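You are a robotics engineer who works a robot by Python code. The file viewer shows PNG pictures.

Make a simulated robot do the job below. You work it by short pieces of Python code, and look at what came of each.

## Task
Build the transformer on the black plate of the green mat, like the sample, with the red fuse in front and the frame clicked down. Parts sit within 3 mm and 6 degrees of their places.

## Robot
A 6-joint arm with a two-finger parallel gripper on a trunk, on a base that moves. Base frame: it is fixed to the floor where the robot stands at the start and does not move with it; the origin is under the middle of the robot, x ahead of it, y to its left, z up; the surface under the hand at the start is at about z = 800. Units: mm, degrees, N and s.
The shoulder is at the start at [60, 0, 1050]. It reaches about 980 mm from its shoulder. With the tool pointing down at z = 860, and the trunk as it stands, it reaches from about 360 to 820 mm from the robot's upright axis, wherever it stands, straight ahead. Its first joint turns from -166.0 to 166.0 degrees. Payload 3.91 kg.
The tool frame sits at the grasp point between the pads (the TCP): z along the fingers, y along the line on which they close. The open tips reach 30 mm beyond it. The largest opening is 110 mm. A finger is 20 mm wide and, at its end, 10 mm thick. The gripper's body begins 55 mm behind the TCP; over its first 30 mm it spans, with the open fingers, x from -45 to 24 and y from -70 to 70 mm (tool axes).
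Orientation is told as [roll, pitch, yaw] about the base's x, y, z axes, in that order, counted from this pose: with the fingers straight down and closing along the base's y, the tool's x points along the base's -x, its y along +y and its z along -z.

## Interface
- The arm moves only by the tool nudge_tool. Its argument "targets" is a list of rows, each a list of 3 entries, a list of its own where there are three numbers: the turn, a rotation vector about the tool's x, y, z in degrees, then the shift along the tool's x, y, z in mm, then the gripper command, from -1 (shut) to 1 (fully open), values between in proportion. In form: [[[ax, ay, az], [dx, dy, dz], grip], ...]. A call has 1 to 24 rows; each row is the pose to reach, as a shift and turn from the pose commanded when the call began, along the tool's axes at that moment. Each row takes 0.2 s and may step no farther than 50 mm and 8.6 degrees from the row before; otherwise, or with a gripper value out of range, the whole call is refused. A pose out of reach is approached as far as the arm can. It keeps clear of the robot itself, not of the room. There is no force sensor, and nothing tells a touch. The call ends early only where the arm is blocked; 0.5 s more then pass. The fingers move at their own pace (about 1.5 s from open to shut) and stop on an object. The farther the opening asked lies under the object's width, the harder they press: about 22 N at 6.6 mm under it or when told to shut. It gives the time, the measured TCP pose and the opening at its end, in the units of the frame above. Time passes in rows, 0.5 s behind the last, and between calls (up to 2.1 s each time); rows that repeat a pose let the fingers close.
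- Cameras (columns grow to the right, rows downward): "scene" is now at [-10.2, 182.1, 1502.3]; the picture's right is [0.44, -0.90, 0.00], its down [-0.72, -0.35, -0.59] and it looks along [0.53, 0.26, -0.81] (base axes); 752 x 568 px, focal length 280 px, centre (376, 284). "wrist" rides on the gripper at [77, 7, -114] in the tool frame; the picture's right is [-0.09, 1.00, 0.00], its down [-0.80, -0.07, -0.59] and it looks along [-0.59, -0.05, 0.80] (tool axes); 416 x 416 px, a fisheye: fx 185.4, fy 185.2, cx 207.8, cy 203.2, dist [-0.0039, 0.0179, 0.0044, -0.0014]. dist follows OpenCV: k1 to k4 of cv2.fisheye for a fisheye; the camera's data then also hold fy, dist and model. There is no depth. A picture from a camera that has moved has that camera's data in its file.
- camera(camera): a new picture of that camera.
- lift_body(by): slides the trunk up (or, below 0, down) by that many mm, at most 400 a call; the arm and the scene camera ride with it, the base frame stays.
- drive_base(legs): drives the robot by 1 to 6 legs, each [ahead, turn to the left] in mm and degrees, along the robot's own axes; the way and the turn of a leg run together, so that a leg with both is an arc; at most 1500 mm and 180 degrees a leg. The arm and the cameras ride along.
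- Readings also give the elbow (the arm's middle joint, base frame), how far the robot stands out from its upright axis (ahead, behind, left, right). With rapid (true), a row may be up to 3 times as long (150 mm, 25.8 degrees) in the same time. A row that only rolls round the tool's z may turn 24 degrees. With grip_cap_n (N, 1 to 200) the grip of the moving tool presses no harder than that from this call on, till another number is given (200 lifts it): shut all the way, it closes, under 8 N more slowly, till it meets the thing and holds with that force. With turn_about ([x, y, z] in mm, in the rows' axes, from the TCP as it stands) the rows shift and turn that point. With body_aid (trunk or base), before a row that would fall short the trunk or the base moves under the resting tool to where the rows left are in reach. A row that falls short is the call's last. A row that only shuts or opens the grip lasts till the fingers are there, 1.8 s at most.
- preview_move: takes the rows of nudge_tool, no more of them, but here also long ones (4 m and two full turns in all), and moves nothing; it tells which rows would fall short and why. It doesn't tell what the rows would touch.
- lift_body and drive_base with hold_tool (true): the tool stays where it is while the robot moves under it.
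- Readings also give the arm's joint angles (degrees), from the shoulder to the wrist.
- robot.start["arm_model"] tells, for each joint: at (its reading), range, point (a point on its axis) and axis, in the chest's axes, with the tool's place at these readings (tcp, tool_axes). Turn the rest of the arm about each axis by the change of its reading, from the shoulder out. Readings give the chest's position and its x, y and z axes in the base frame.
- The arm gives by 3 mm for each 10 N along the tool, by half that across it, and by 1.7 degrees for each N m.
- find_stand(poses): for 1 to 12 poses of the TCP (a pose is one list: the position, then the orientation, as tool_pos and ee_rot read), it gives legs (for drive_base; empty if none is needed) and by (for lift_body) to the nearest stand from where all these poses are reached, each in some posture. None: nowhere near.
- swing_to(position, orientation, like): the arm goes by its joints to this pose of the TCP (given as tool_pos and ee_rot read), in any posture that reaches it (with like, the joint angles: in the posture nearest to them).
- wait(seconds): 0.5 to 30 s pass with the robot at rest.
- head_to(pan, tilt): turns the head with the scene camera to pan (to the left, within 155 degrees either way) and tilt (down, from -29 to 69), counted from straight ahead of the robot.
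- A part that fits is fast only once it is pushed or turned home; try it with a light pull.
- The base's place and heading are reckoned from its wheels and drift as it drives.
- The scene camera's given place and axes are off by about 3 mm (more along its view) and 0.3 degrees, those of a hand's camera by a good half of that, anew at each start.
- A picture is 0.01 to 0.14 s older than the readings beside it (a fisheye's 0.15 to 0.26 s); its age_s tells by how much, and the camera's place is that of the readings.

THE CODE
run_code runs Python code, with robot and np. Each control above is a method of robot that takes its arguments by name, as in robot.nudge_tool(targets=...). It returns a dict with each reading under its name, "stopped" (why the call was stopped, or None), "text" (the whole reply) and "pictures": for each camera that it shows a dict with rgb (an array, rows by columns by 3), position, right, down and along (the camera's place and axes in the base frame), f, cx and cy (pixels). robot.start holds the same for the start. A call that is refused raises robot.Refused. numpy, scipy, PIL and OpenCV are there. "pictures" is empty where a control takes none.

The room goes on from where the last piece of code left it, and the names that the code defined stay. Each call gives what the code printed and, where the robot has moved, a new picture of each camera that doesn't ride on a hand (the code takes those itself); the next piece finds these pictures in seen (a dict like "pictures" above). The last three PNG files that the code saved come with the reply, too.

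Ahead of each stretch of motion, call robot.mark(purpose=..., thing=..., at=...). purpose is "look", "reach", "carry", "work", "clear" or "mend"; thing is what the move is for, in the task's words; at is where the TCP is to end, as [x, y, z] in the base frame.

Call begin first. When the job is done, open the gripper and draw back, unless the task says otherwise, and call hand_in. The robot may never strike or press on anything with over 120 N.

Request:
begin()

```text
The code runs in /workdir/runs/start0.
clock: 0.0
tool_pos: [498.3, 27.9, 1069.7]
ee_rot: [0.1, 0.0, 0.1]
gripper_width: 110.2
joint angles: [-3.6, 9.8, 0.0, 112.3, 0.0, 57.9, 3.6]
elbow: [163.3, 9.0, 1437.2]
trunk travel left (down, up): [-475.0, 135.0]
robot x, y, heading: [-0.2, -1.2, -0.1]
stands out: [544.0, 260.0, 273.0, 263.0]
chest position: [0.2, 0.7, 1050.1]
chest axes: [[1.0, 0.0, -0.0001], [0.0, 1.0, 0.0], [0.0001, 0.0, 1.0]]
head pan, tilt: [25.9, 53.6]
at 0 s; pictures: scene
```

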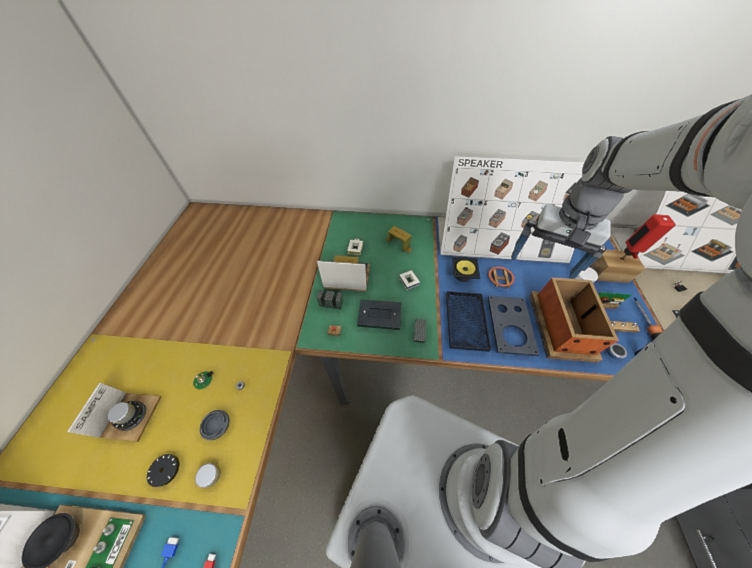

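```python
from PIL import Image
import cv2
print(robot.start.keys())
print(robot.start['arm_model'])
r=robot.camera(camera='scene')
p=r['pictures']['scene']
print({k:v for k,v in p.items() if k!='rgb'})
im=Image.fromarray(p['rgb']);im.crop((280,190,460,370)).resize((1080,1080),Image.LANCZOS).save('a.png')
r=robot.camera(camera='wrist')
p=r['pictures']['wrist']
print({k:v for k,v in p.items() if k!='rgb'})
Image.fromarray(p['rgb']).resize((832,832),Image.LANCZOS).save('b.png')
```

```text
dict_keys(['stopped', 'text', 'clock', 'tool_pos', 'ee_rot', 'gripper_width', 'joint angles', 'elbow', 'trunk travel left (down, up)', 'robot x, y, heading', 'stands out', 'chest position', 'chest axes', 'head pan, tilt', 'pictures', 'arm_model'])
{'at': [-3.56, 9.84, 0.0, 112.26, -0.01, 57.89, 3.58], 'range': [[-164.0, 164.0], [-84.0, 118.0], [0.0, 0.0], [2.0, 147.0], [-164.0, 164.0], [-115.0, 115.0], [-172.0, 172.0]], 'point': [[59.9, 0.0, -159.8], [59.9, 0.0, 0.2], [80.3, 1.2, 118.4], [165.3, 6.5, 387.8], [285.4, 14.0, 356.9], [498.1, 27.3, 223.2], [498.1, 27.2, 153.2]], 'axis': [[0.0001, 0.0, -1.0], [-0.0621, 0.9981, 0.0], [0.0, 0.0, 0.0], [-0.0621, 0.9981, 0.0], [0.8455, 0.0526, -0.5314], [-0.0622, 0.9981, -0.0001], [0.0002, -0.0001, -1.0]], 'slides': [False, False, False, False, False, False, False], 'tcp': [498.2, 27.2, 18.2], 'tool_axes': [[-1.0, 0.0002, -0.0002], [0.0002, 1.0, -0.0001], [0.0002, -0.0001, -1.0]]}
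{'position': array([ -10.2,  182.1, 1502.3]), 'right': array([ 0.4364, -0.8998,  0.    ]), 'down': array([-0.7244, -0.3513, -0.5932]), 'along': array([ 0.5337,  0.2589, -0.8051]), 'f': 280.4, 'cx': 376.0, 'cy': 284.0, 'age_s': 0.025}
{'position': array([ 421.1,   34. , 1182.5]), 'right': array([ 8.800e-02,  9.961e-01, -4.000e-04]), 'down': array([ 0.8008, -0.0705,  0.5949]), 'along': array([ 0.5925, -0.0527, -0.8038]), 'f': 185.4, 'cx': 207.8, 'cy': 203.2, 'fy': 185.2, 'dist': array([-0.0039,  0.0179,  0.0044, -0.0014]), 'model': 'fisheye', 'age_s': 0.229}
at 0 s; pictures: a.png, b.png
```

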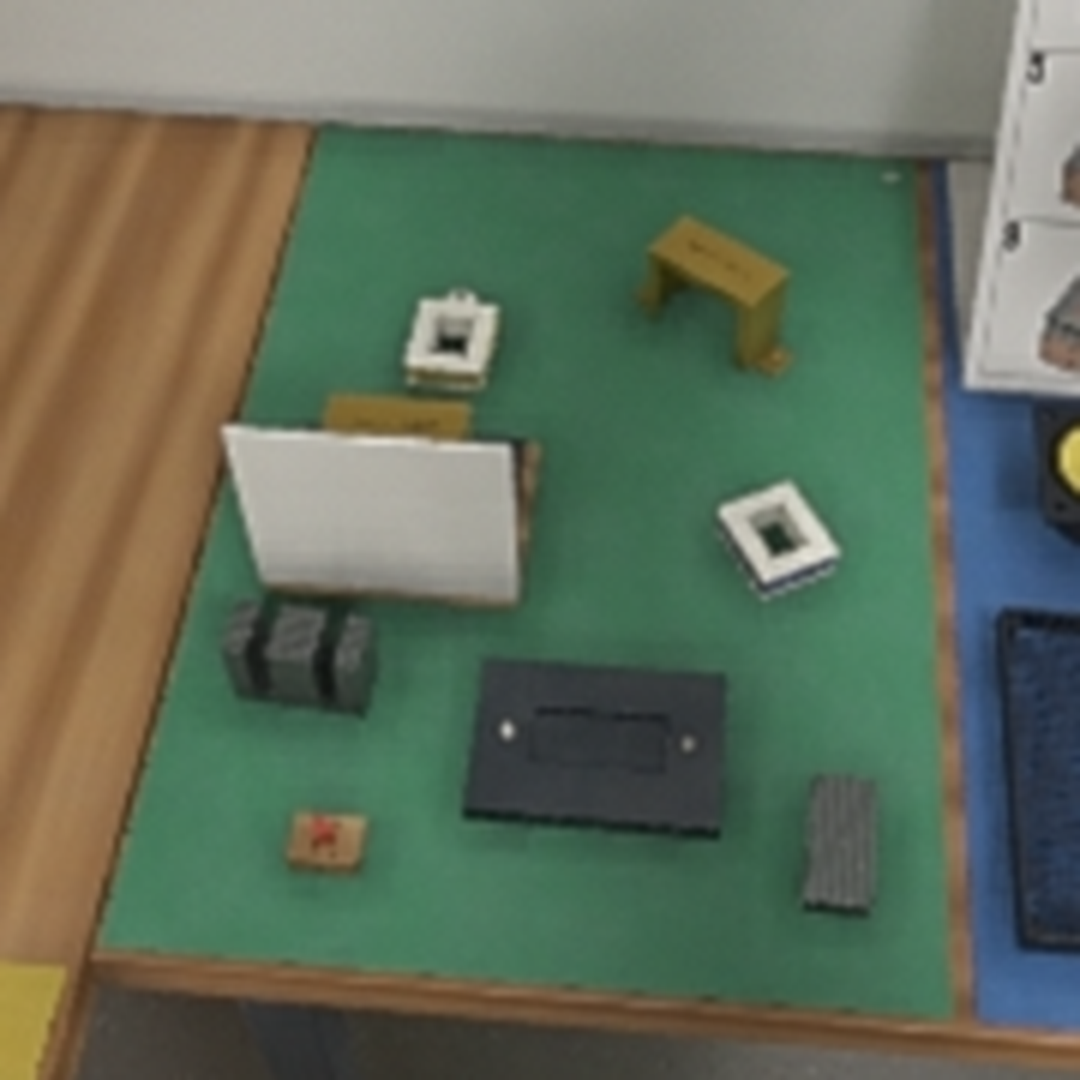

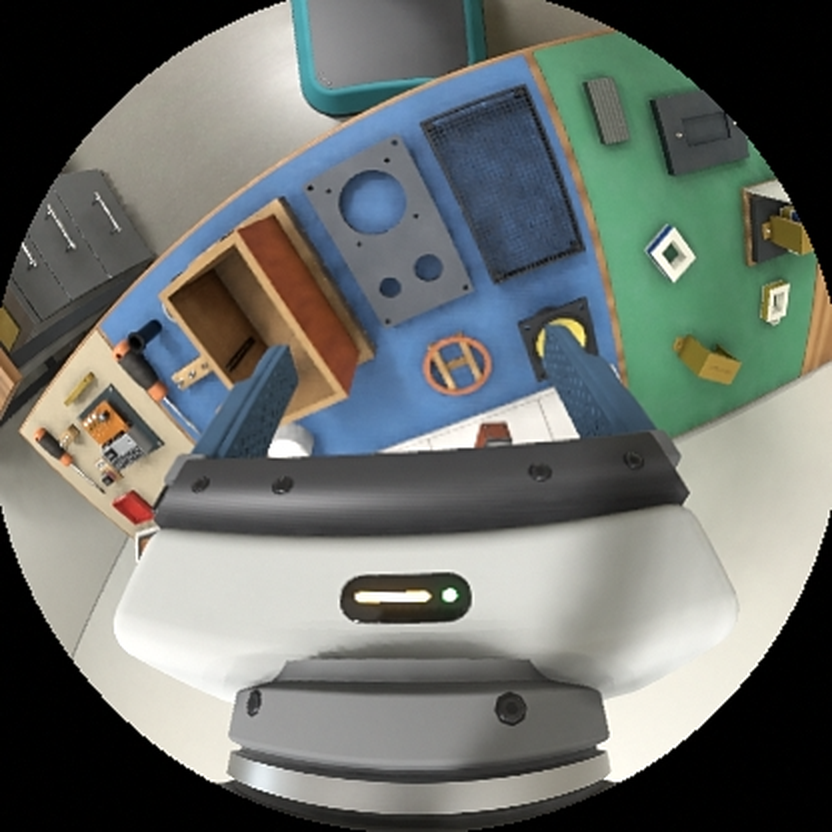

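```python
from scipy.spatial.transform import Rotation as Rot
def ray(p,u,v):
    if p.get('model')=='fisheye':
        K=np.array([[p['f'],0,p['cx']],[0,p['fy'],p['cy']],[0,0,1.]])
        x=(u-p['cx'])/p['f'];y=(v-p['cy'])/p['fy'];td=np.hypot(x,y);t=td;k=p['dist']
        for i in range(20):
            f=t*(1+k[0]*t**2+k[1]*t**4+k[2]*t**6+k[3]*t**8)-td
            df=1+3*k[0]*t**2+5*k[1]*t**4+7*k[2]*t**6+9*k[3]*t**8
            t-=f/df
        s=np.sin(t)/max(td,1e-9)
        d=x*s*p['right']+y*s*p['down']+np.cos(t)*p['along']
    else:
        d=(u-p['cx'])/p['f']*p['right']+(v-p['cy'])/p['f']*p['down']+p['along']
    return d/np.linalg.norm(d)
def hit(p,u,v,z):
    d=ray(p,u,v);return p['position']+d*(z-p['position'][2])/d[2]
def proj(p,P):
    P=np.asarray(P,float);d=P-p['position']
    x=d@p['right'];y=d@p['down'];z=d@p['along']
    if p.get('model')=='fisheye':
        r=np.hypot(x,y);t=np.arctan2(r,z);k=p['dist']
        td=t*(1+k[0]*t**2+k[1]*t**4+k[2]*t**6+k[3]*t**8)
        s=td/np.maximum(r,1e-9)
        return np.stack([p['cx']+p['f']*x*s,p['cy']+p['fy']*y*s],-1)
    return np.stack([p['cx']+p['f']*x/z,p['cy']+p['f']*y/z],-1)
def tri(obs):
    A=np.zeros((3,3));b=np.zeros(3)
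    for p,u,v in obs:
        d=ray(p,u,v);M=np.eye(3)-np.outer(d,d);A+=M;b+=M@p['position']
    X=np.linalg.solve(A,b)
    return X,[np.round(proj(p,X)-[u,v],1) for p,u,v in obs]
np.set_printoptions(precision=1,suppress=True)
S0=robot.camera(camera='scene')['pictures']['scene'];W0=robot.camera(camera='wrist')['pictures']['wrist']
def c(u,v):return 280+u/6-.5,190+v/6-.5
for n,(u,v,z) in dict(matFL=(95,950,800),matFR=(950,1015,800),matBL=(318,128,800),matBR=(918,160,800),plFL=(465,815,808),plFR=(720,830,808),plBL=(485,660,808),plBR=(726,675,808),pinL=(507,730,812),pinR=(688,743,812),fuse=(325,830,820),E=(298,635,835),I=(842,840,812),blue=(778,530,815),yel=(452,335,815),frame=(718,260,850),cardBL=(265,585,808),cardBR=(518,600,808)).items():
    print(n,hit(S0,*c(u,v),z))
print(tri([(S0,*c(778,530)),(W0,673/2,254/2)]))
print(tri([(S0,*c(688,743)),(W0,679/2,134/2)]))
print(tri([(S0,*c(718,260)),(W0,722/2,368/2)]))
Image.fromarray(W0['rgb']).crop((276,20,416,210)).resize((840,1140),Image.LANCZOS).save('b.png')
```

```text
matFL [171.5 509.1 800. ]
matFR [308.5 158.  800. ]
matBL [697.2 711.4 800. ]
matBR [835.7 354.7 800. ]
plFL [298.9 390.6 808. ]
plFR [343.2 281.5 808. ]
plBL [378.7 422.2 808. ]
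plBR [422.4 312.  808. ]
pinL [345.8 392.9 812. ]
pinR [376.8 312.5 812. ]
fuse [259.3 440.4 820. ]
E [337.1 500.  835. ]
I [360.8 229.  812. ]
blue [511.5 321.1 815. ]
yel [560.6 538.7 815. ]
frame [646.9 414.9 850. ]
cardBL [370.1 544.1 808. ]
cardBR [418.  424.1 808. ]
(array([503.3, 317.8, 821.9]), [array([0.2, 0.9]), array([0.8, 1. ])])
(array([369.1, 308.7, 822.3]), [array([0.3, 0.8]), array([0.9, 0.7])])
(array([632.9, 409.8, 861.7]), [array([-0. ,  0.5]), array([0.3, 0.6])])
at 0 s; pictures: b.png
```

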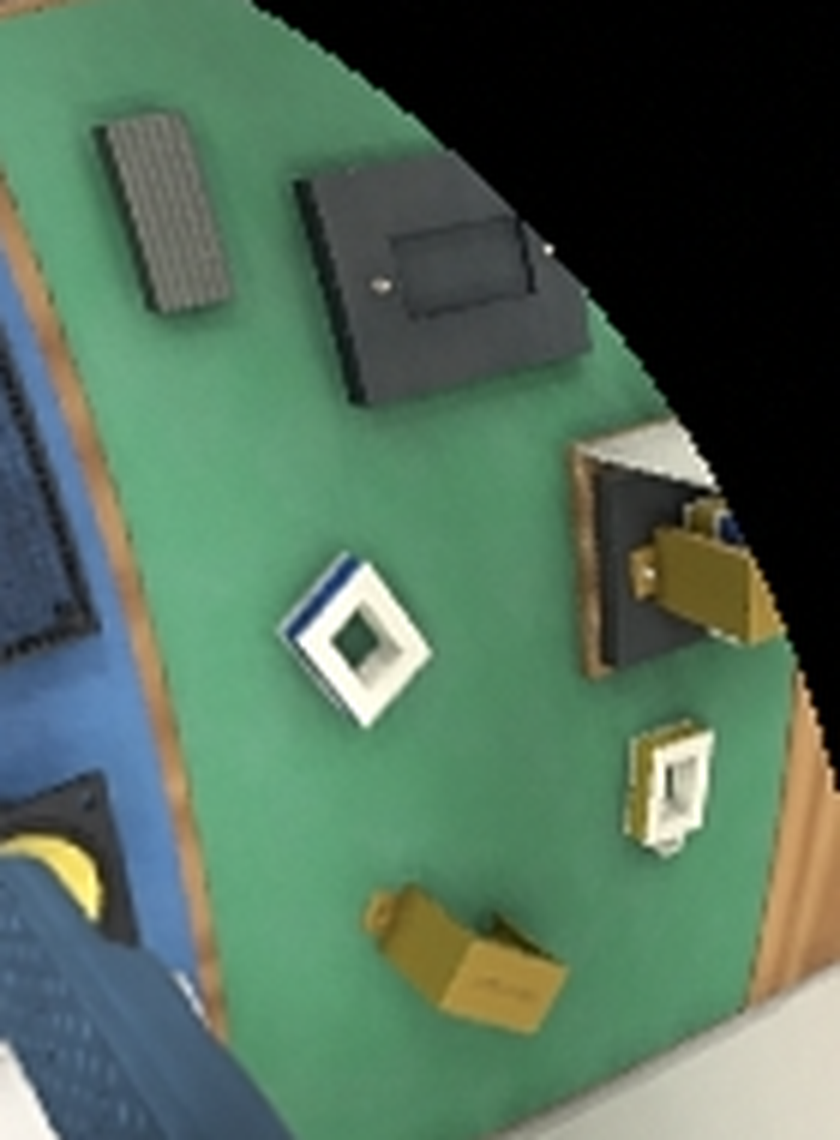

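```python
R0=np.diag([-1.,1,-1])
def Rof(rpy):return Rot.from_euler('xyz',rpy,degrees=True).as_matrix()@R0
def rpyof(R):return Rot.from_matrix(R@R0).as_euler('xyz',degrees=True)
cmd={'p':np.array(robot.start['tool_pos'],float),'R':Rof(robot.start['ee_rot']),'g':1.0}
def gval(w):return float(np.clip(w/55.-1,-1,1))
def mkrows(poses):
    rows=[]
    for p,R,g in poses:
        rv=Rot.from_matrix(cmd['R'].T@R).as_rotvec(degrees=True)
        rows.append([[float(x) for x in rv],[float(x) for x in cmd['R'].T@(np.array(p)-cmd['p'])],float(g)])
    return rows
last={}
def send(poses,**kw):
    global last
    for i in range(0,len(poses),24):
        ch=poses[i:i+24]
        r=robot.nudge_tool(targets=mkrows(ch),**kw)
        cmd['p']=np.array(ch[-1][0],float);cmd['R']=ch[-1][1];cmd['g']=ch[-1][2]
        last=r
        print('t',r['clock'],'pos',r['tool_pos'],'rot',r['ee_rot'],'w',r['gripper_width'],'cmd',cmd['p'],rpyof(cmd['R']),'stopped',r['stopped'])
        if r['stopped']:
            print(r['text']);break
    return r
def path(wps,vmax=40,amax=7.5,rad=25,ease=True):
    # wps: list of (pos, yaw or rpy, grip or None); rounded corners, eased ends
    P=[cmd['p']];Y=[rpyof(cmd['R'])];G=[cmd['g']]
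    for p,y,g in wps:
        P.append(np.array(p,float));y=np.array([0,0,y],float) if np.isscalar(y) else np.array(y,float)
        while Y[-1][2]-y[2]>200 and len(Y)==1: Y[0][2]-=360
        while y[2]-Y[-1][2]>200 and len(Y)==1: Y[0][2]+=360
        Y.append(y);G.append(G[-1] if g is None else g)
    Q=np.array([np.r_[p,y,g] for p,y,g in zip(P,Y,G)])
    D=[Q[0]]
    for i in range(1,len(Q)):
        a,b=Q[i-1],Q[i]
        if i<len(Q)-1:
            cc=Q[i+1];l1=np.linalg.norm((b-a)[:3]);l2=np.linalg.norm((cc-b)[:3])
            f1=min(.5,rad/max(l1,1e-6));f2=min(.5,rad/max(l2,1e-6))
            s=b+(a-b)*f1;e=b+(cc-b)*f2
            D+=list(np.linspace(D[-1],s,30)[1:])
            for t in np.linspace(0,1,20)[1:]:D.append((1-t)**2*s+2*t*(1-t)*b+t*t*e)
        else:D+=list(np.linspace(D[-1],b,30)[1:])
    D=np.array(D);d=np.diff(D,axis=0)
    cost=np.maximum(np.linalg.norm(d[:,:3],axis=1)/vmax,np.linalg.norm(d[:,3:6],axis=1)/amax)+1e-9
    s=np.r_[0,np.cumsum(cost)]
    if ease:
        n=int(np.ceil(s[-1]+1.2))
        w=np.ones(n)
        if n>=2:w[0]=.55;w[-1]=.35
        if n>=5:w[-2]=.8
        while s[-1]/w.sum()>1.0:w=np.insert(w,1,1.)
    else:
        w=np.ones(max(1,int(np.ceil(s[-1]))))
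    ss=np.cumsum(w)/w.sum()*s[-1]
    out=[]
    for x in ss:
        q=np.array([np.interp(x,s,D[:,k]) for k in range(7)])
        out.append((q[:3],Rof(q[3:6]),q[6]))
    return out
def go(wps,vmax=40,amax=7.5,rad=25,ease=True,**kw):return send(path(wps,vmax,amax,rad,ease),**kw)
def prev(wps):
    poses=[(np.array(p,float),Rof([0,0,y] if np.isscalar(y) else y),1.) for p,y,g in wps]
    print(robot.preview_move(targets=mkrows(poses))['text'])
pics={}
def snap(name,n=1):
    ps=[robot.camera(camera='wrist')['pictures']['wrist'] for i in range(n)]
    p=dict(ps[-1]);p['rgb']=np.mean([q['rgb'].astype(float) for q in ps],0).round().astype(np.uint8)
    pics[name]=p;return p
def show(p,fn,box=None,s=2):
    im=Image.fromarray(p['rgb'])
    if box:im=im.crop(box)
    im.resize((im.width*s,im.height*s),Image.LANCZOS).save(fn)
print(hit(W0,650/6+276,573/6+20,832))
print(tri([(S0,*c(516,446)),(W0,585/6+276,455/6+20)]))
prev([((420,410,960),90,1),((337,500,900),111,1),((337,500,830),111,1),((555,535,900),111,1),((555,535,825),111,1)])
```

```text
[453.7 459.7 832. ]
(array([431.6, 417.5, 864.5]), [array([ 3.9, 11.7]), array([11.7, 11.2])])
every row is in reach
at 0 s; pictures: scene
```

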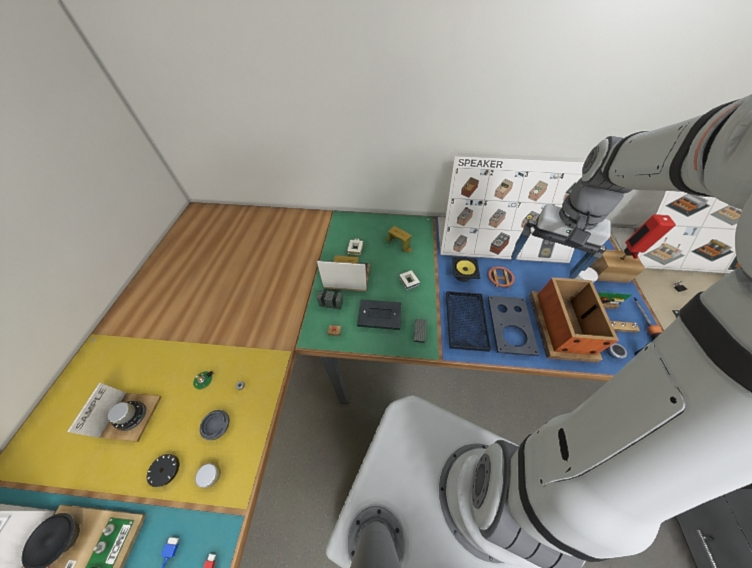

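```python
print([hit(S0,*c(516,446),z) for z in (870,890,910)])
robot.mark(purpose='look',thing='sample transformer',at=[425,420,975])
go([((470,230,1050),45,None),((425,420,975),95,None)],rad=90)
p=snap('L1',4);show(p,'a.png',s=3)
print({k:v for k,v in p.items() if k!='rgb'})
```

```text
[array([462.1, 445.7, 870. ]), array([447.1, 437.4, 890. ]), array([432.2, 429. , 910. ])]
t 3.4 pos [426.8, 419.5, 971.3] rot [0.1, 0.4, 95.1] w 110.2 cmd [425. 420. 975.] [ 0.  0. 95.] stopped None
{'position': array([ 425.5,  341.7, 1087.7]), 'right': array([-1.,  0.,  0.]), 'down': array([0. , 0.8, 0.6]), 'along': array([-0. ,  0.6, -0.8]), 'f': 185.4, 'cx': 207.8, 'cy': 203.2, 'fy': 185.2, 'dist': array([-0.,  0.,  0., -0.]), 'model': 'fisheye', 'age_s': 0.226}
at 3 s; pictures: scene, a.png
```

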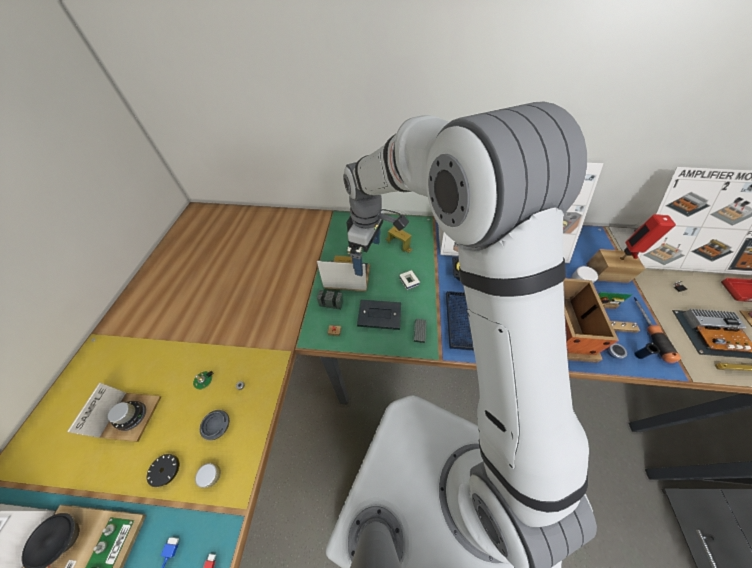

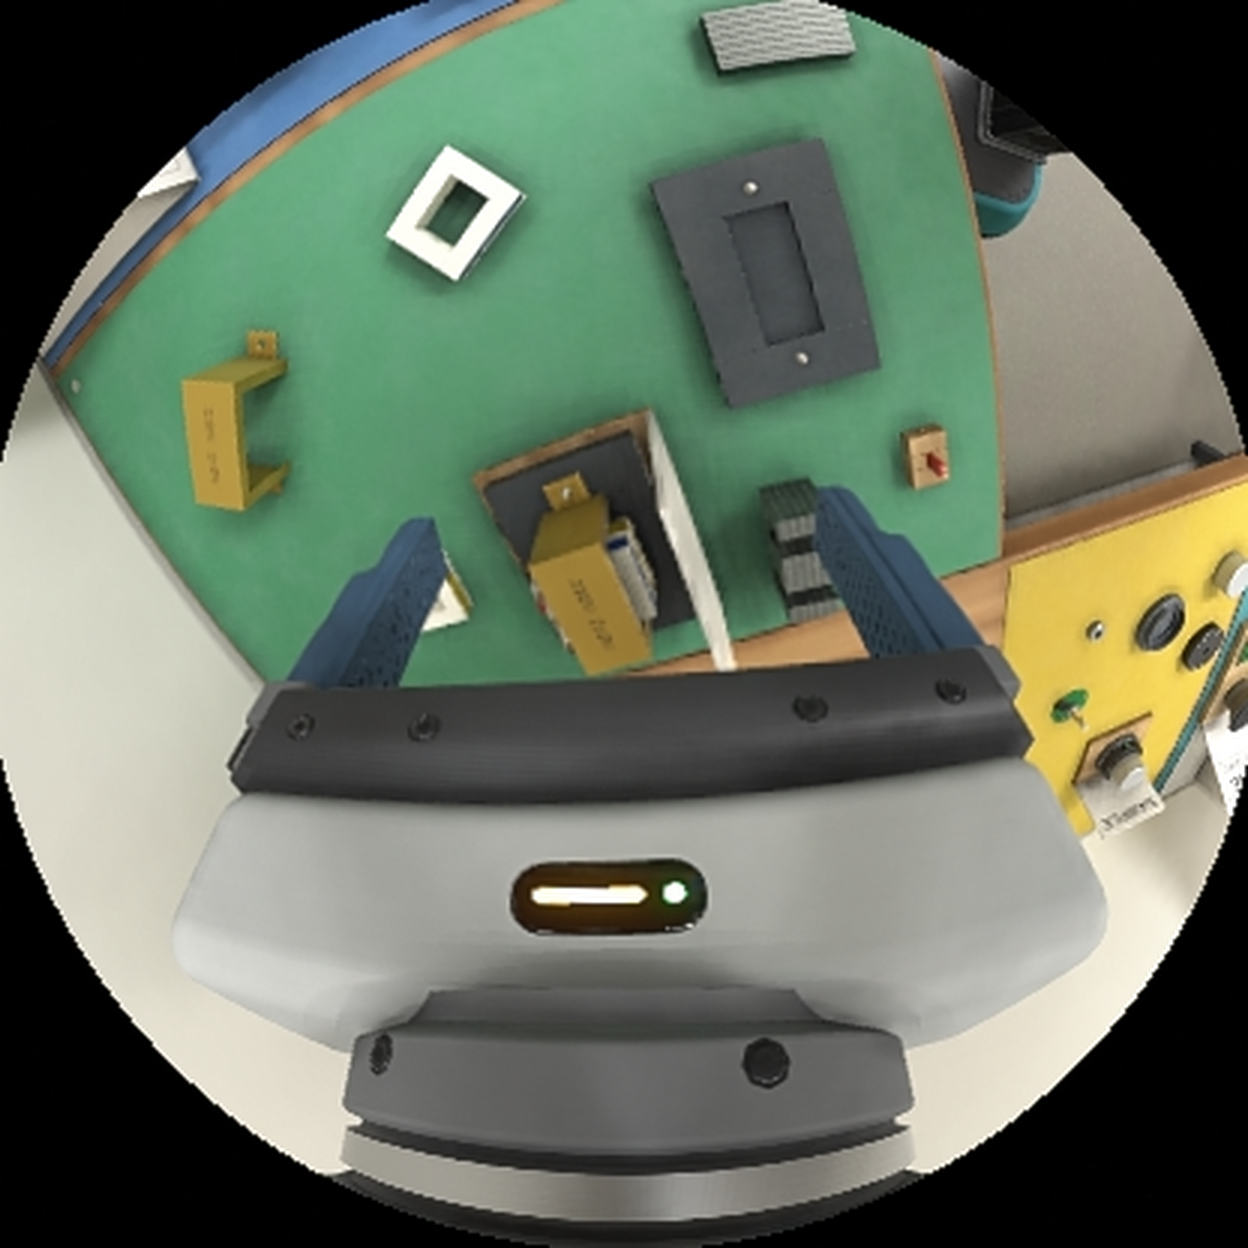

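```python
np.set_printoptions(precision=2,suppress=True)
r=robot.camera(camera='wrist');print(r['text'])
p=snap('L1',8)
show(p,'a.png',(145,125,255,235),10)
show(p,'b.png',(205,0,325,140),8)
show(p,'c.png',(45,40,185,180),8)
```

```text
taken
at 3 s; pictures: a.png, b.png, c.png
```

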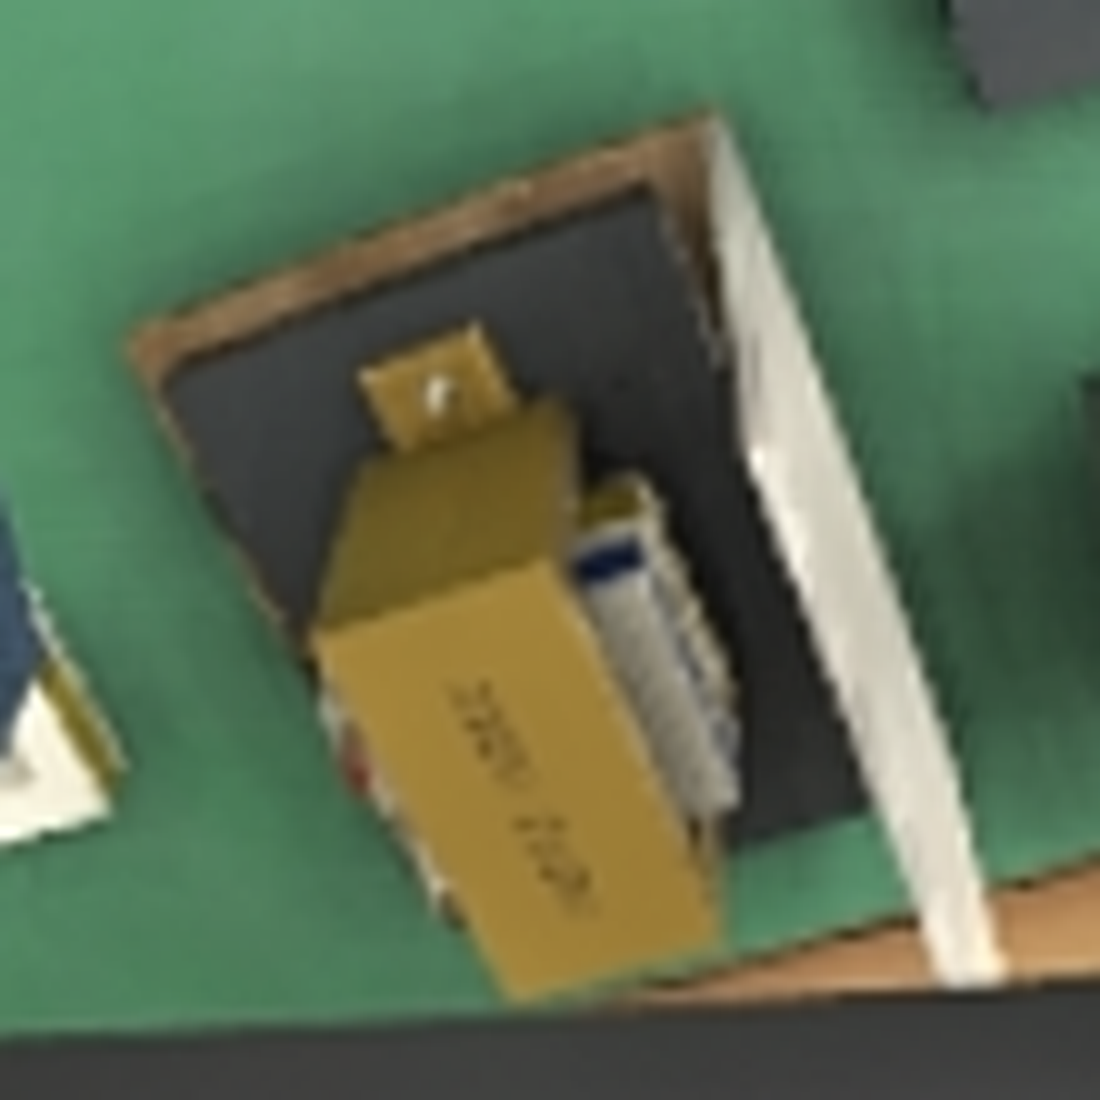

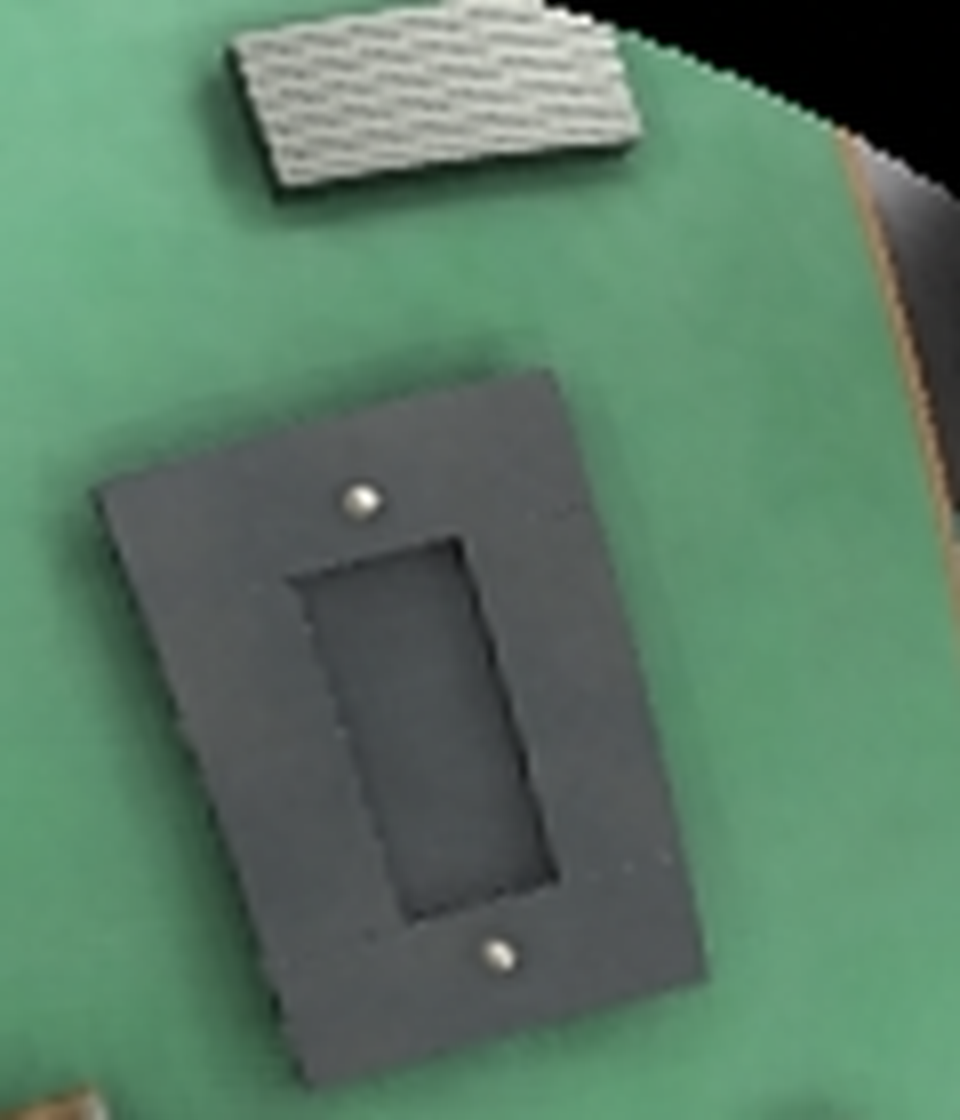

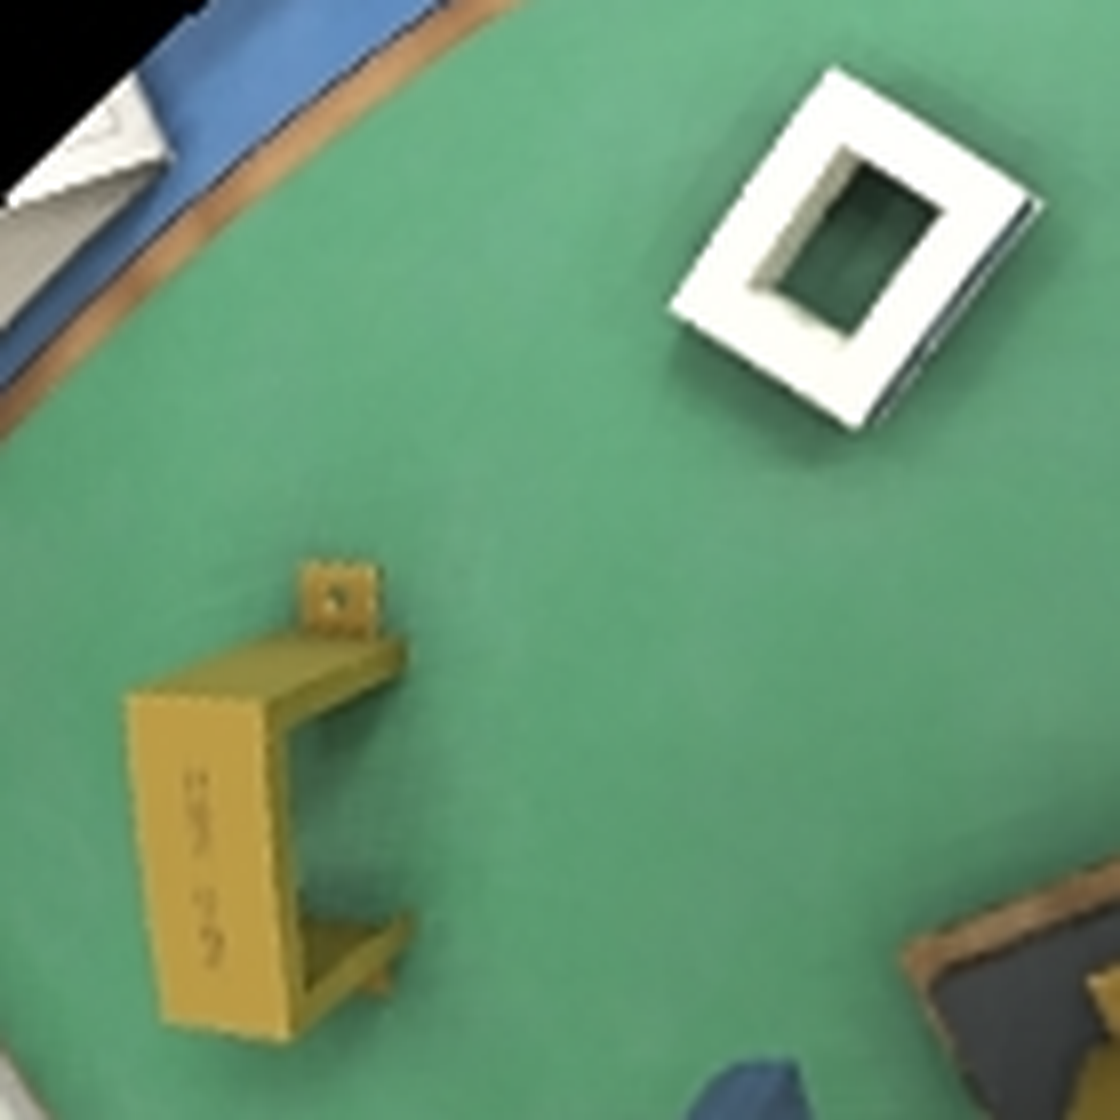

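```python
L1=pics['L1'];print({k:v for k,v in L1.items() if k!='rgb'})
def cb(u,v,x0,y0,s):return x0+(u+.5)/s-.5,y0+(v+.5)/s-.5
w0=lambda u,v:cb(u,v,276,20,6)
la=lambda u,v:cb(u,v,145,125,10)
lb=lambda u,v:cb(u,v,205,0,8)
lc=lambda u,v:cb(u,v,45,40,8)
s0=lambda u,v:cb(u,v,280,190,6)
T={'pinR':[(W0,*w0(381,286)),(L1,*lb(361,499)),(S0,*s0(688,743))],
'pinL':[(W0,*w0(548,249)),(L1,*lb(499,955)),(S0,*s0(507,730))],
'plBR':[(W0,*w0(368,402)),(L1,*lb(95,492)),(S0,*s0(726,675))],
'plFR':[(W0,*w0(308,178)),(L1,*lb(552,368)),(S0,*s0(720,826))],
'plBL':[(W0,*w0(590,350)),(L1,*lb(310,1088)),(S0,*s0(485,660))],
'blue1':[(W0,*w0(366,727)),(L1,*lc(668,307)),(S0,*s0(790,480))],
'blue2':[(W0,*w0(432,652)),(L1,*lc(858,432)),(S0,*s0(717,508))],
'blue3':[(W0,*w0(362,559)),(L1,*lc(1030,196)),(S0,*s0(765,586))],
'blue4':[(W0,*w0(295,639)),(L1,*lc(833,65)),(S0,*s0(841,549))],
'fr1':[(W0,*w0(440,1008)),(L1,*lc(124,695)),(S0,*s0(790,272))],
'fr2':[(W0,*w0(472,935)),(L1,*lc(268,700)),(S0,*s0(750,304))],
'fr3':[(W0,*w0(568,967)),(L1,*lc(290,1042)),(S0,*s0(648,250))],
'fr4':[(W0,*w0(537,1033)),(L1,*lc(163,1022)),(S0,*s0(687,216))],
'I_BL':[(W0,*w0(230,298)),(L1,*lb(283,188)),(S0,*s0(815,775))],
'I_BR':[(W0,*w0(160,312)),(L1,*lb(232,44)),(S0,*s0(877,778))],
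'I_FL':[(W0,*w0(180,110)),(L1,*lb(643,133)),(S0,*s0(805,902))],
'spin':[(W0,*w0(650,573)),(L1,*la(438,397))],
'sfr':[(W0,*w0(745,643)),(L1,*la(315,635))],
'cardtop':[(S0,*s0(516,446)),(L1,*la(752,450))],
'fusetop':[(S0,*s0(320,826)),(L1,*cb(942,468,0,0,3))],
}
for k,o in T.items():
    X,e=tri(o);print(k,X,np.array(e).ravel(), '| wrist only',tri(o[:2])[0])
```

```text
{'position': array([ 425.5,  341.7, 1087.7]), 'right': array([-1.,  0.,  0.]), 'down': array([0.  , 0.81, 0.59]), 'along': array([-0.  ,  0.59, -0.81]), 'f': 185.4, 'cx': 207.8, 'cy': 203.2, 'fy': 185.2, 'dist': array([-0.  ,  0.02,  0.  , -0.  ]), 'model': 'fisheye', 'age_s': 0.226}
pinR [369.5  305.9  824.07] [0.8 0.4 0.5 1.8 1.3 0.7] | wrist only [369.59 303.44 824.34]
pinL [339.15 385.75 822.25] [0.5 0.6 0.3 1.6 0.9 0.8] | wrist only [339.04 383.57 822.32]
plBR [412.75 305.94 821.08] [0.8 0.9 0.8 1.1 0.9 0.8] | wrist only [412.38 304.3  819.86]
plFR [337.01 276.34 821.74] [1.1 0.6 0.3 1.2 1.1 0.8] | wrist only [336.48 274.33 820.56]
plBL [371.72 414.84 819.27] [0.1 0.3 0.5 1.8 0.9 0.5] | wrist only [372.28 411.43 821.98]
blue1 [533.76 321.   826.92] [0.8 0.5 0.2 1.4 1.  0.8] | wrist only [533.4  318.81 826.47]
blue2 [501.47 348.37 825.55] [0.7 0.4 0.2 1.5 0.9 0.8] | wrist only [501.07 346.19 825.54]
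blue3 [469.68 308.89 822.43] [0.6 0.5 0.7 1.3 0.9 0.5] | wrist only [469.6  307.02 822.63]
blue4 [502.14 281.59 826.91] [ 1.2  0.8 -0.1  0.9  0.8  1.1] | wrist only [501.82 279.79 824.54]
fr1 [640.6  367.98 862.64] [0.4 0.3 0.2 1.4 0.7 0.6] | wrist only [639.32 365.72 863.34]
fr2 [608.32 376.59 860.6 ] [0.7 0.8 0.1 2.3 1.1 1.3] | wrist only [606.46 373.08 861.04]
fr3 [624.8  444.26 860.31] [0.2 0.6 0.8 2.  0.9 0.8] | wrist only [621.51 438.96 863.66]
fr4 [655.92 435.27 863.54] [0.1 0.2 0.2 1.9 0.8 0.7] | wrist only [653.01 431.15 865.9 ]
I_BL [382.92 248.   818.07] [0.9 0.3 0.2 1.2 1.1 0.6] | wrist only [382.8  246.04 817.58]
I_BR [391.86 221.32 820.08] [1.4 0.5 0.  0.8 1.  0.9] | wrist only [391.26 219.22 818.16]
I_FL [321.11 228.36 819.94] [0.9 0.3 0.4 1.6 1.4 0.5] | wrist only [321.33 226.07 820.21]
spin [453.23 451.97 836.82] [-0.   0.3  0.5 -0. ] | wrist only [453.23 451.97 836.82]
sfr [466.38 465.37 882.52] [-0.   0.2  0.3 -0.1] | wrist only [466.38 465.37 882.52]
cardtop [414.44 417.36 932.64] [ 0.5  0.4 -0.1  1.9] | wrist only [414.44 417.36 932.64]
fusetop [254.23 434.63 833.42] [ 1.   0.6 -0.   1.9] | wrist only [254.23 434.63 833.42]
at 3 s; pictures: none, as the robot has not moved
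```

```python
for off in (0.5,1.0):
    es=[]
    for k,o in T.items():
        X,e=tri([(p,u+off,v+off) for p,u,v in o]); 
        if len(o)==3:es.append(np.array(e).ravel())
    print(off,np.mean(es,0),np.std(es,0))
show(L1,'a.png',(235,130,335,220),11)
S1=robot.camera(camera='scene')['pictures']['scene']
Ss=[robot.camera(camera='scene')['pictures']['scene']['rgb'].astype(float) for i in range(6)]
S1=dict(S1);S1['rgb']=np.mean(Ss,0).round().astype(np.uint8)
show(S1,'b.png',(305,250,385,345),12)
print({k:v for k,v in S1.items() if k!='rgb'})
```

```text
0.5 [ 0.24 -0.06 -0.09  0.91  0.5   0.29] [0.27 0.21 0.27 0.35 0.15 0.22]
1.0 [-0.21 -0.63 -0.53  0.31  0.05 -0.2 ] [0.2  0.2  0.31 0.33 0.14 0.23]
{'position': array([ -10.1,  182.1, 1502.3]), 'right': array([ 0.44, -0.9 ,  0.  ]), 'down': array([-0.72, -0.35, -0.59]), 'along': array([ 0.53,  0.26, -0.81]), 'f': 280.4, 'cx': 376.0, 'cy': 284.0, 'age_s': 0.022}
at 3 s; pictures: a.png, b.png
```

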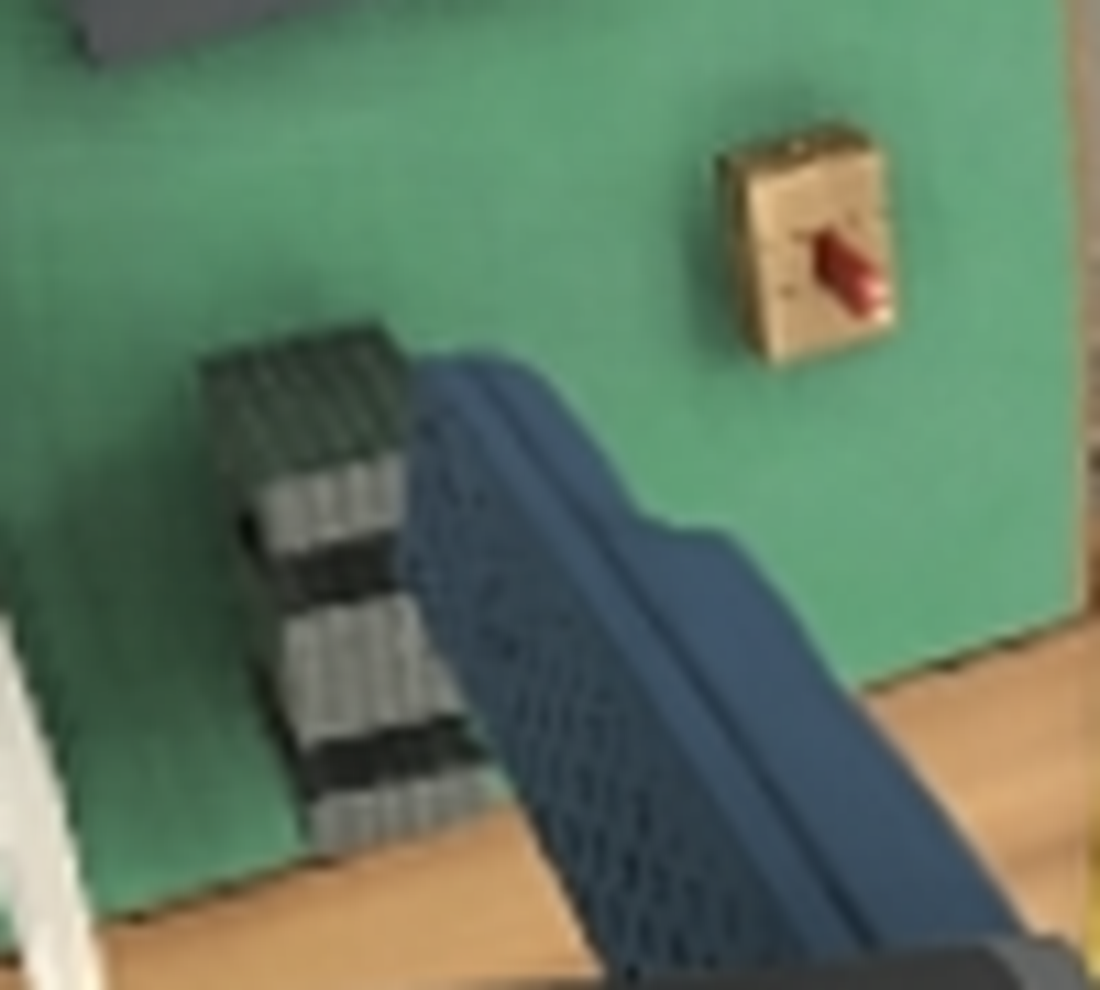

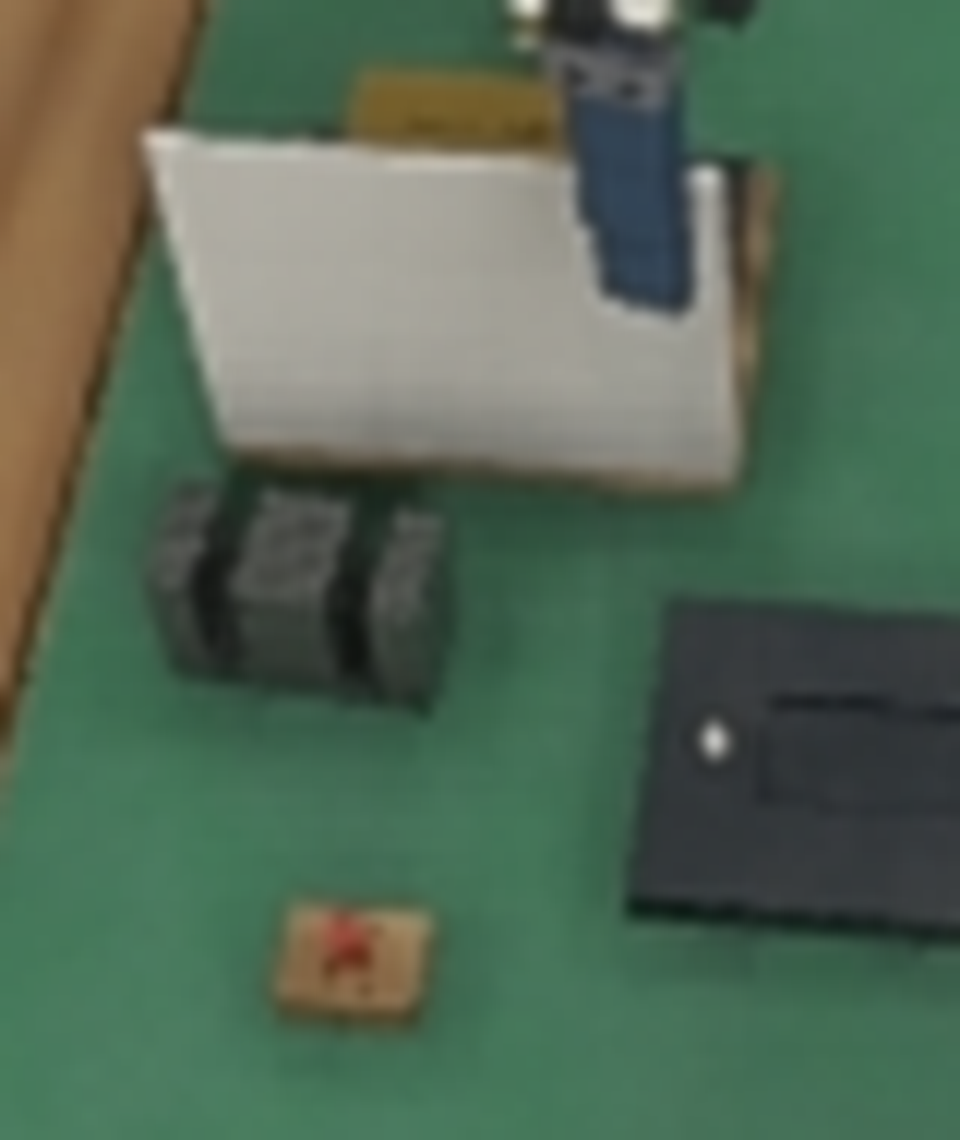

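```python
def cb(u,v,x0,y0,s):return x0+(u+.5)/s,y0+(v+.5)/s
le=lambda u,v:cb(u,v,235,130,11)
s1=lambda u,v:cb(u,v,305,250,12)
for k,o in {'E_topBR':[(L1,*le(258,490)),(S1,*s1(447,515))],'E_topBL':[(L1,*le(315,852)),(S1,*s1(183,483))],'E_botFR':[(L1,*le(378,320)),(S1,*s1(430,715))],
 'blkFR':[(L1,*le(880,148)),(S1,*s1(418,1010))],'blkBL':[(L1,*le(775,362)),(S1,*s1(290,903))],'cardBR':[(L1,*cb(715,120,145,125,10)),(S1,*s1(735,478))]}.items():
    print(k,*tri(o))
print('cardTL',hit(S1,*s1(148,135),932),'cardTR',hit(S1,*s1(722,172),932))
for z in (843,846):print([hit(S1,*s1(*q),z) for q in [(183,483),(447,515),(420,608),(148,578)]])
print([hit(L1,*le(*q),808) for q in [(198,362),(378,320)]])
```

```text
E_topBR [351.37 462.06 851.51] [array([-0. ,  0.7]), array([0.3, 0.2])]
E_topBL [332.64 523.49 850.18] [array([-0.1,  0.6]), array([0.2, 0.2])]
E_botFR [322.65 454.34 809.1 ] [array([-0. ,  0.9]), array([0.4, 0.3])]
blkFR [249.73 414.53 821.36] [array([0. , 0.4]), array([0.2, 0.1])]
blkBL [259.65 452.31 821.83] [array([-0.1,  1.2]), array([0.6, 0.4])]
cardBR [412.08 417.71 816.54] [array([0.1, 0.9]), array([0.4, 0.2])]
cardTL [367.4  540.28 932.  ] cardTR [413.83 419.69 932.  ]
[array([336.9 , 528.33, 843.  ]), array([356.41, 466.8 , 843.  ]), array([330.81, 459.3 , 843.  ]), array([310.22, 520.95, 843.  ])]
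[array([335.32, 526.75, 846.  ]), array([354.74, 465.51, 846.  ]), array([329.26, 458.04, 846.  ]), array([308.76, 519.4 , 846.  ])]
[array([350.15, 461.36, 808.  ]), array([322.45, 453.13, 808.  ])]
at 3 s; pictures: none, as the robot has not moved
```

```python
robot.mark(purpose='reach',thing='E core',at=[326,488,857])
go([((345,440,972),(0,-4,48),gval(95)),((314,484,945),(0,-8,20),gval(90)),((319,486,911),(0,-8,17),gval(90))],rad=35)
p=snap('E1',6);show(p,'a.png',s=3)
print({k:v for k,v in p.items() if k!='rgb'})
```

```text
t 6.5 pos [321.8, 485.7, 907.8] rot [-0.3, -7.9, 16.8] w 90.1 cmd [319. 486. 911.] [ 0. -8. 17.] stopped None
{'position': array([ 229.4,  466.7, 1011.6]), 'right': array([-0.2 ,  0.98,  0.01]), 'down': array([0.7 , 0.14, 0.7 ]), 'along': array([ 0.68,  0.15, -0.71]), 'f': 185.4, 'cx': 207.8, 'cy': 203.2, 'fy': 185.2, 'dist': array([-0.  ,  0.02,  0.  , -0.  ]), 'model': 'fisheye', 'age_s': 0.234}
at 7 s; pictures: scene, a.png
```

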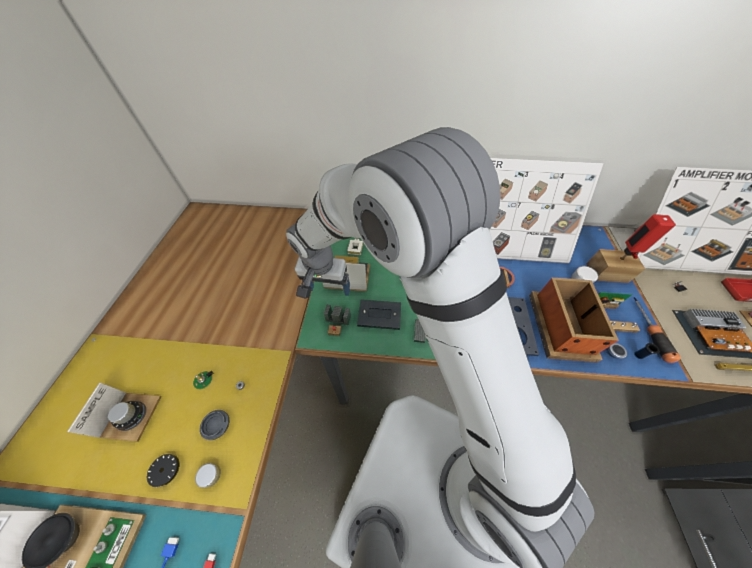

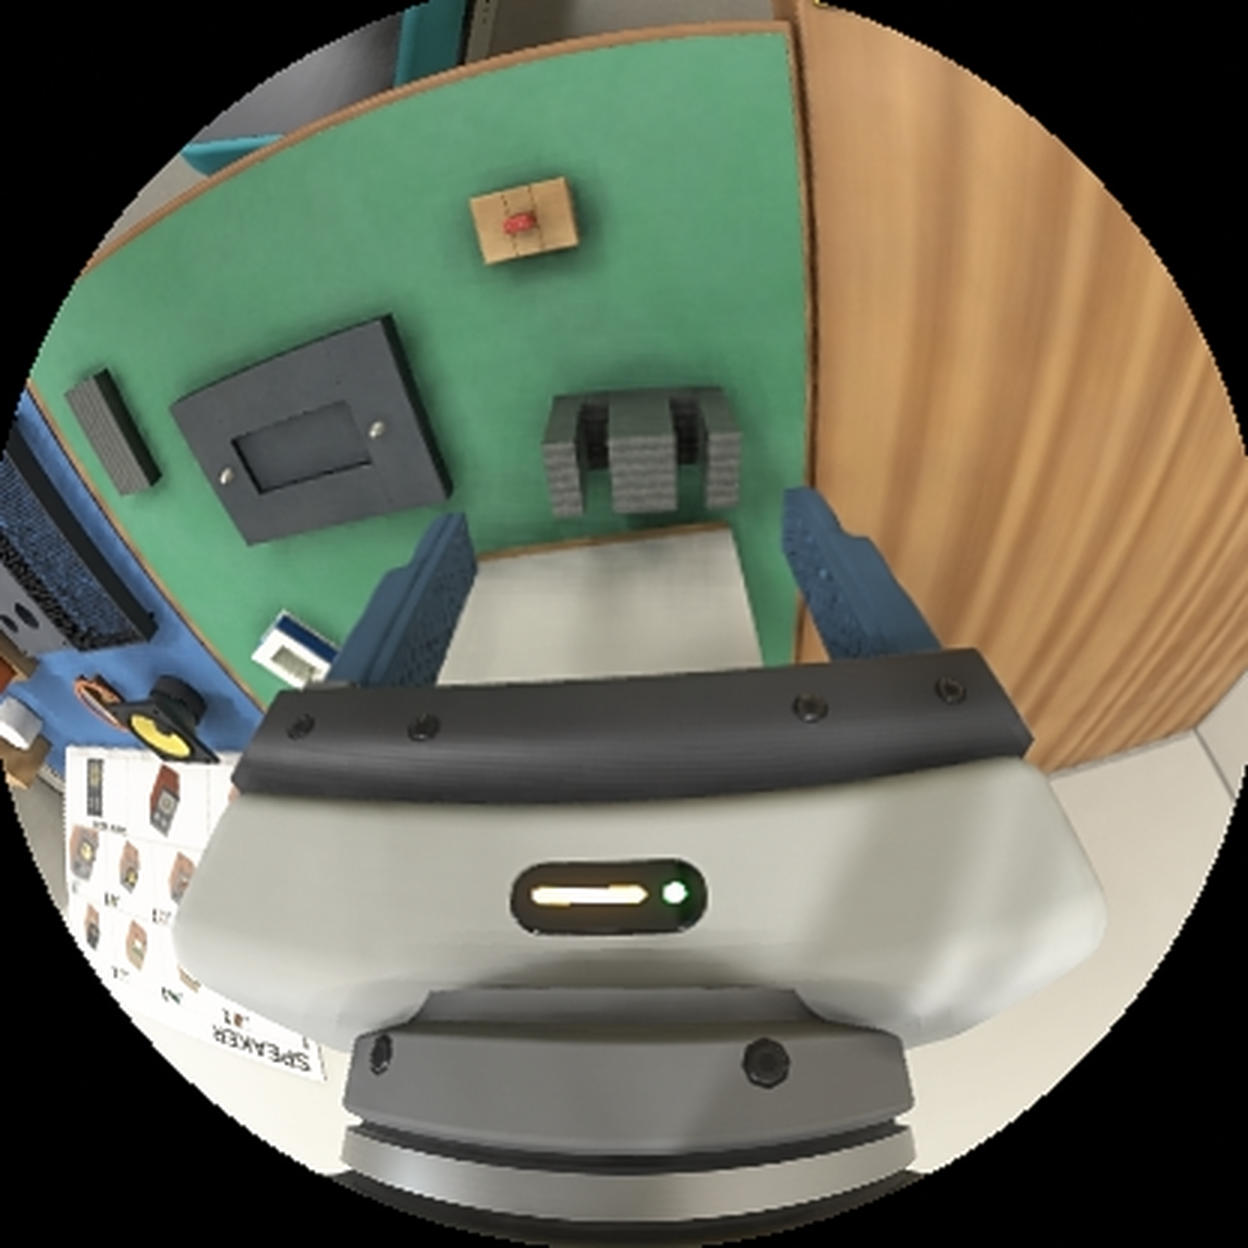

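```python
r=robot.camera(camera='wrist');print(r.keys())
p=snap('E1',8)
print({k:(v.tolist() if hasattr(v,'tolist') else v) for k,v in p.items() if k!='rgb'})
def showg(p,fn,box,s,gam=0.7,pts=None,segs=None):
    a=(255*(p['rgb']/255.)**gam).astype(np.uint8)
    im=Image.fromarray(a).crop(box);im=im.resize((im.width*s,im.height*s),Image.BICUBIC)
    a=np.array(im)
    f=lambda q:tuple(np.round(((np.array(q)-box[:2])*s-.5)*16).astype(int))
    if segs is not None:
        for A,B in segs:
            q=proj(p,np.linspace(A,B,8))
            for i in range(7):cv2.line(a,f(q[i]),f(q[i+1]),(255,0,255),1,cv2.LINE_AA,4)
    if pts is not None:
        for q in pts:cv2.circle(a,f(q),32,(255,255,0),-1,cv2.LINE_AA,4)
    Image.fromarray(a).save(fn)
showg(p,'a.png',(170,115,260,185),12)
showg(p,'b.png',(15,95,160,190),8)
showg(p,'c.png',(145,50,205,100),16)
```

```text
dict_keys(['stopped', 'text', 'taken', 'pictures'])
{'position': [229.4, 466.7, 1011.6], 'right': [-0.2022, 0.9794, 0.0063], 'down': [0.7007, 0.1401, 0.6995], 'along': [0.6843, 0.1458, -0.7145], 'f': 185.4, 'cx': 207.8, 'cy': 203.2, 'fy': 185.2, 'dist': [-0.0039, 0.0179, 0.0044, -0.0014], 'model': 'fisheye', 'age_s': 0.234}
at 7 s; pictures: a.png, b.png, c.png
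```

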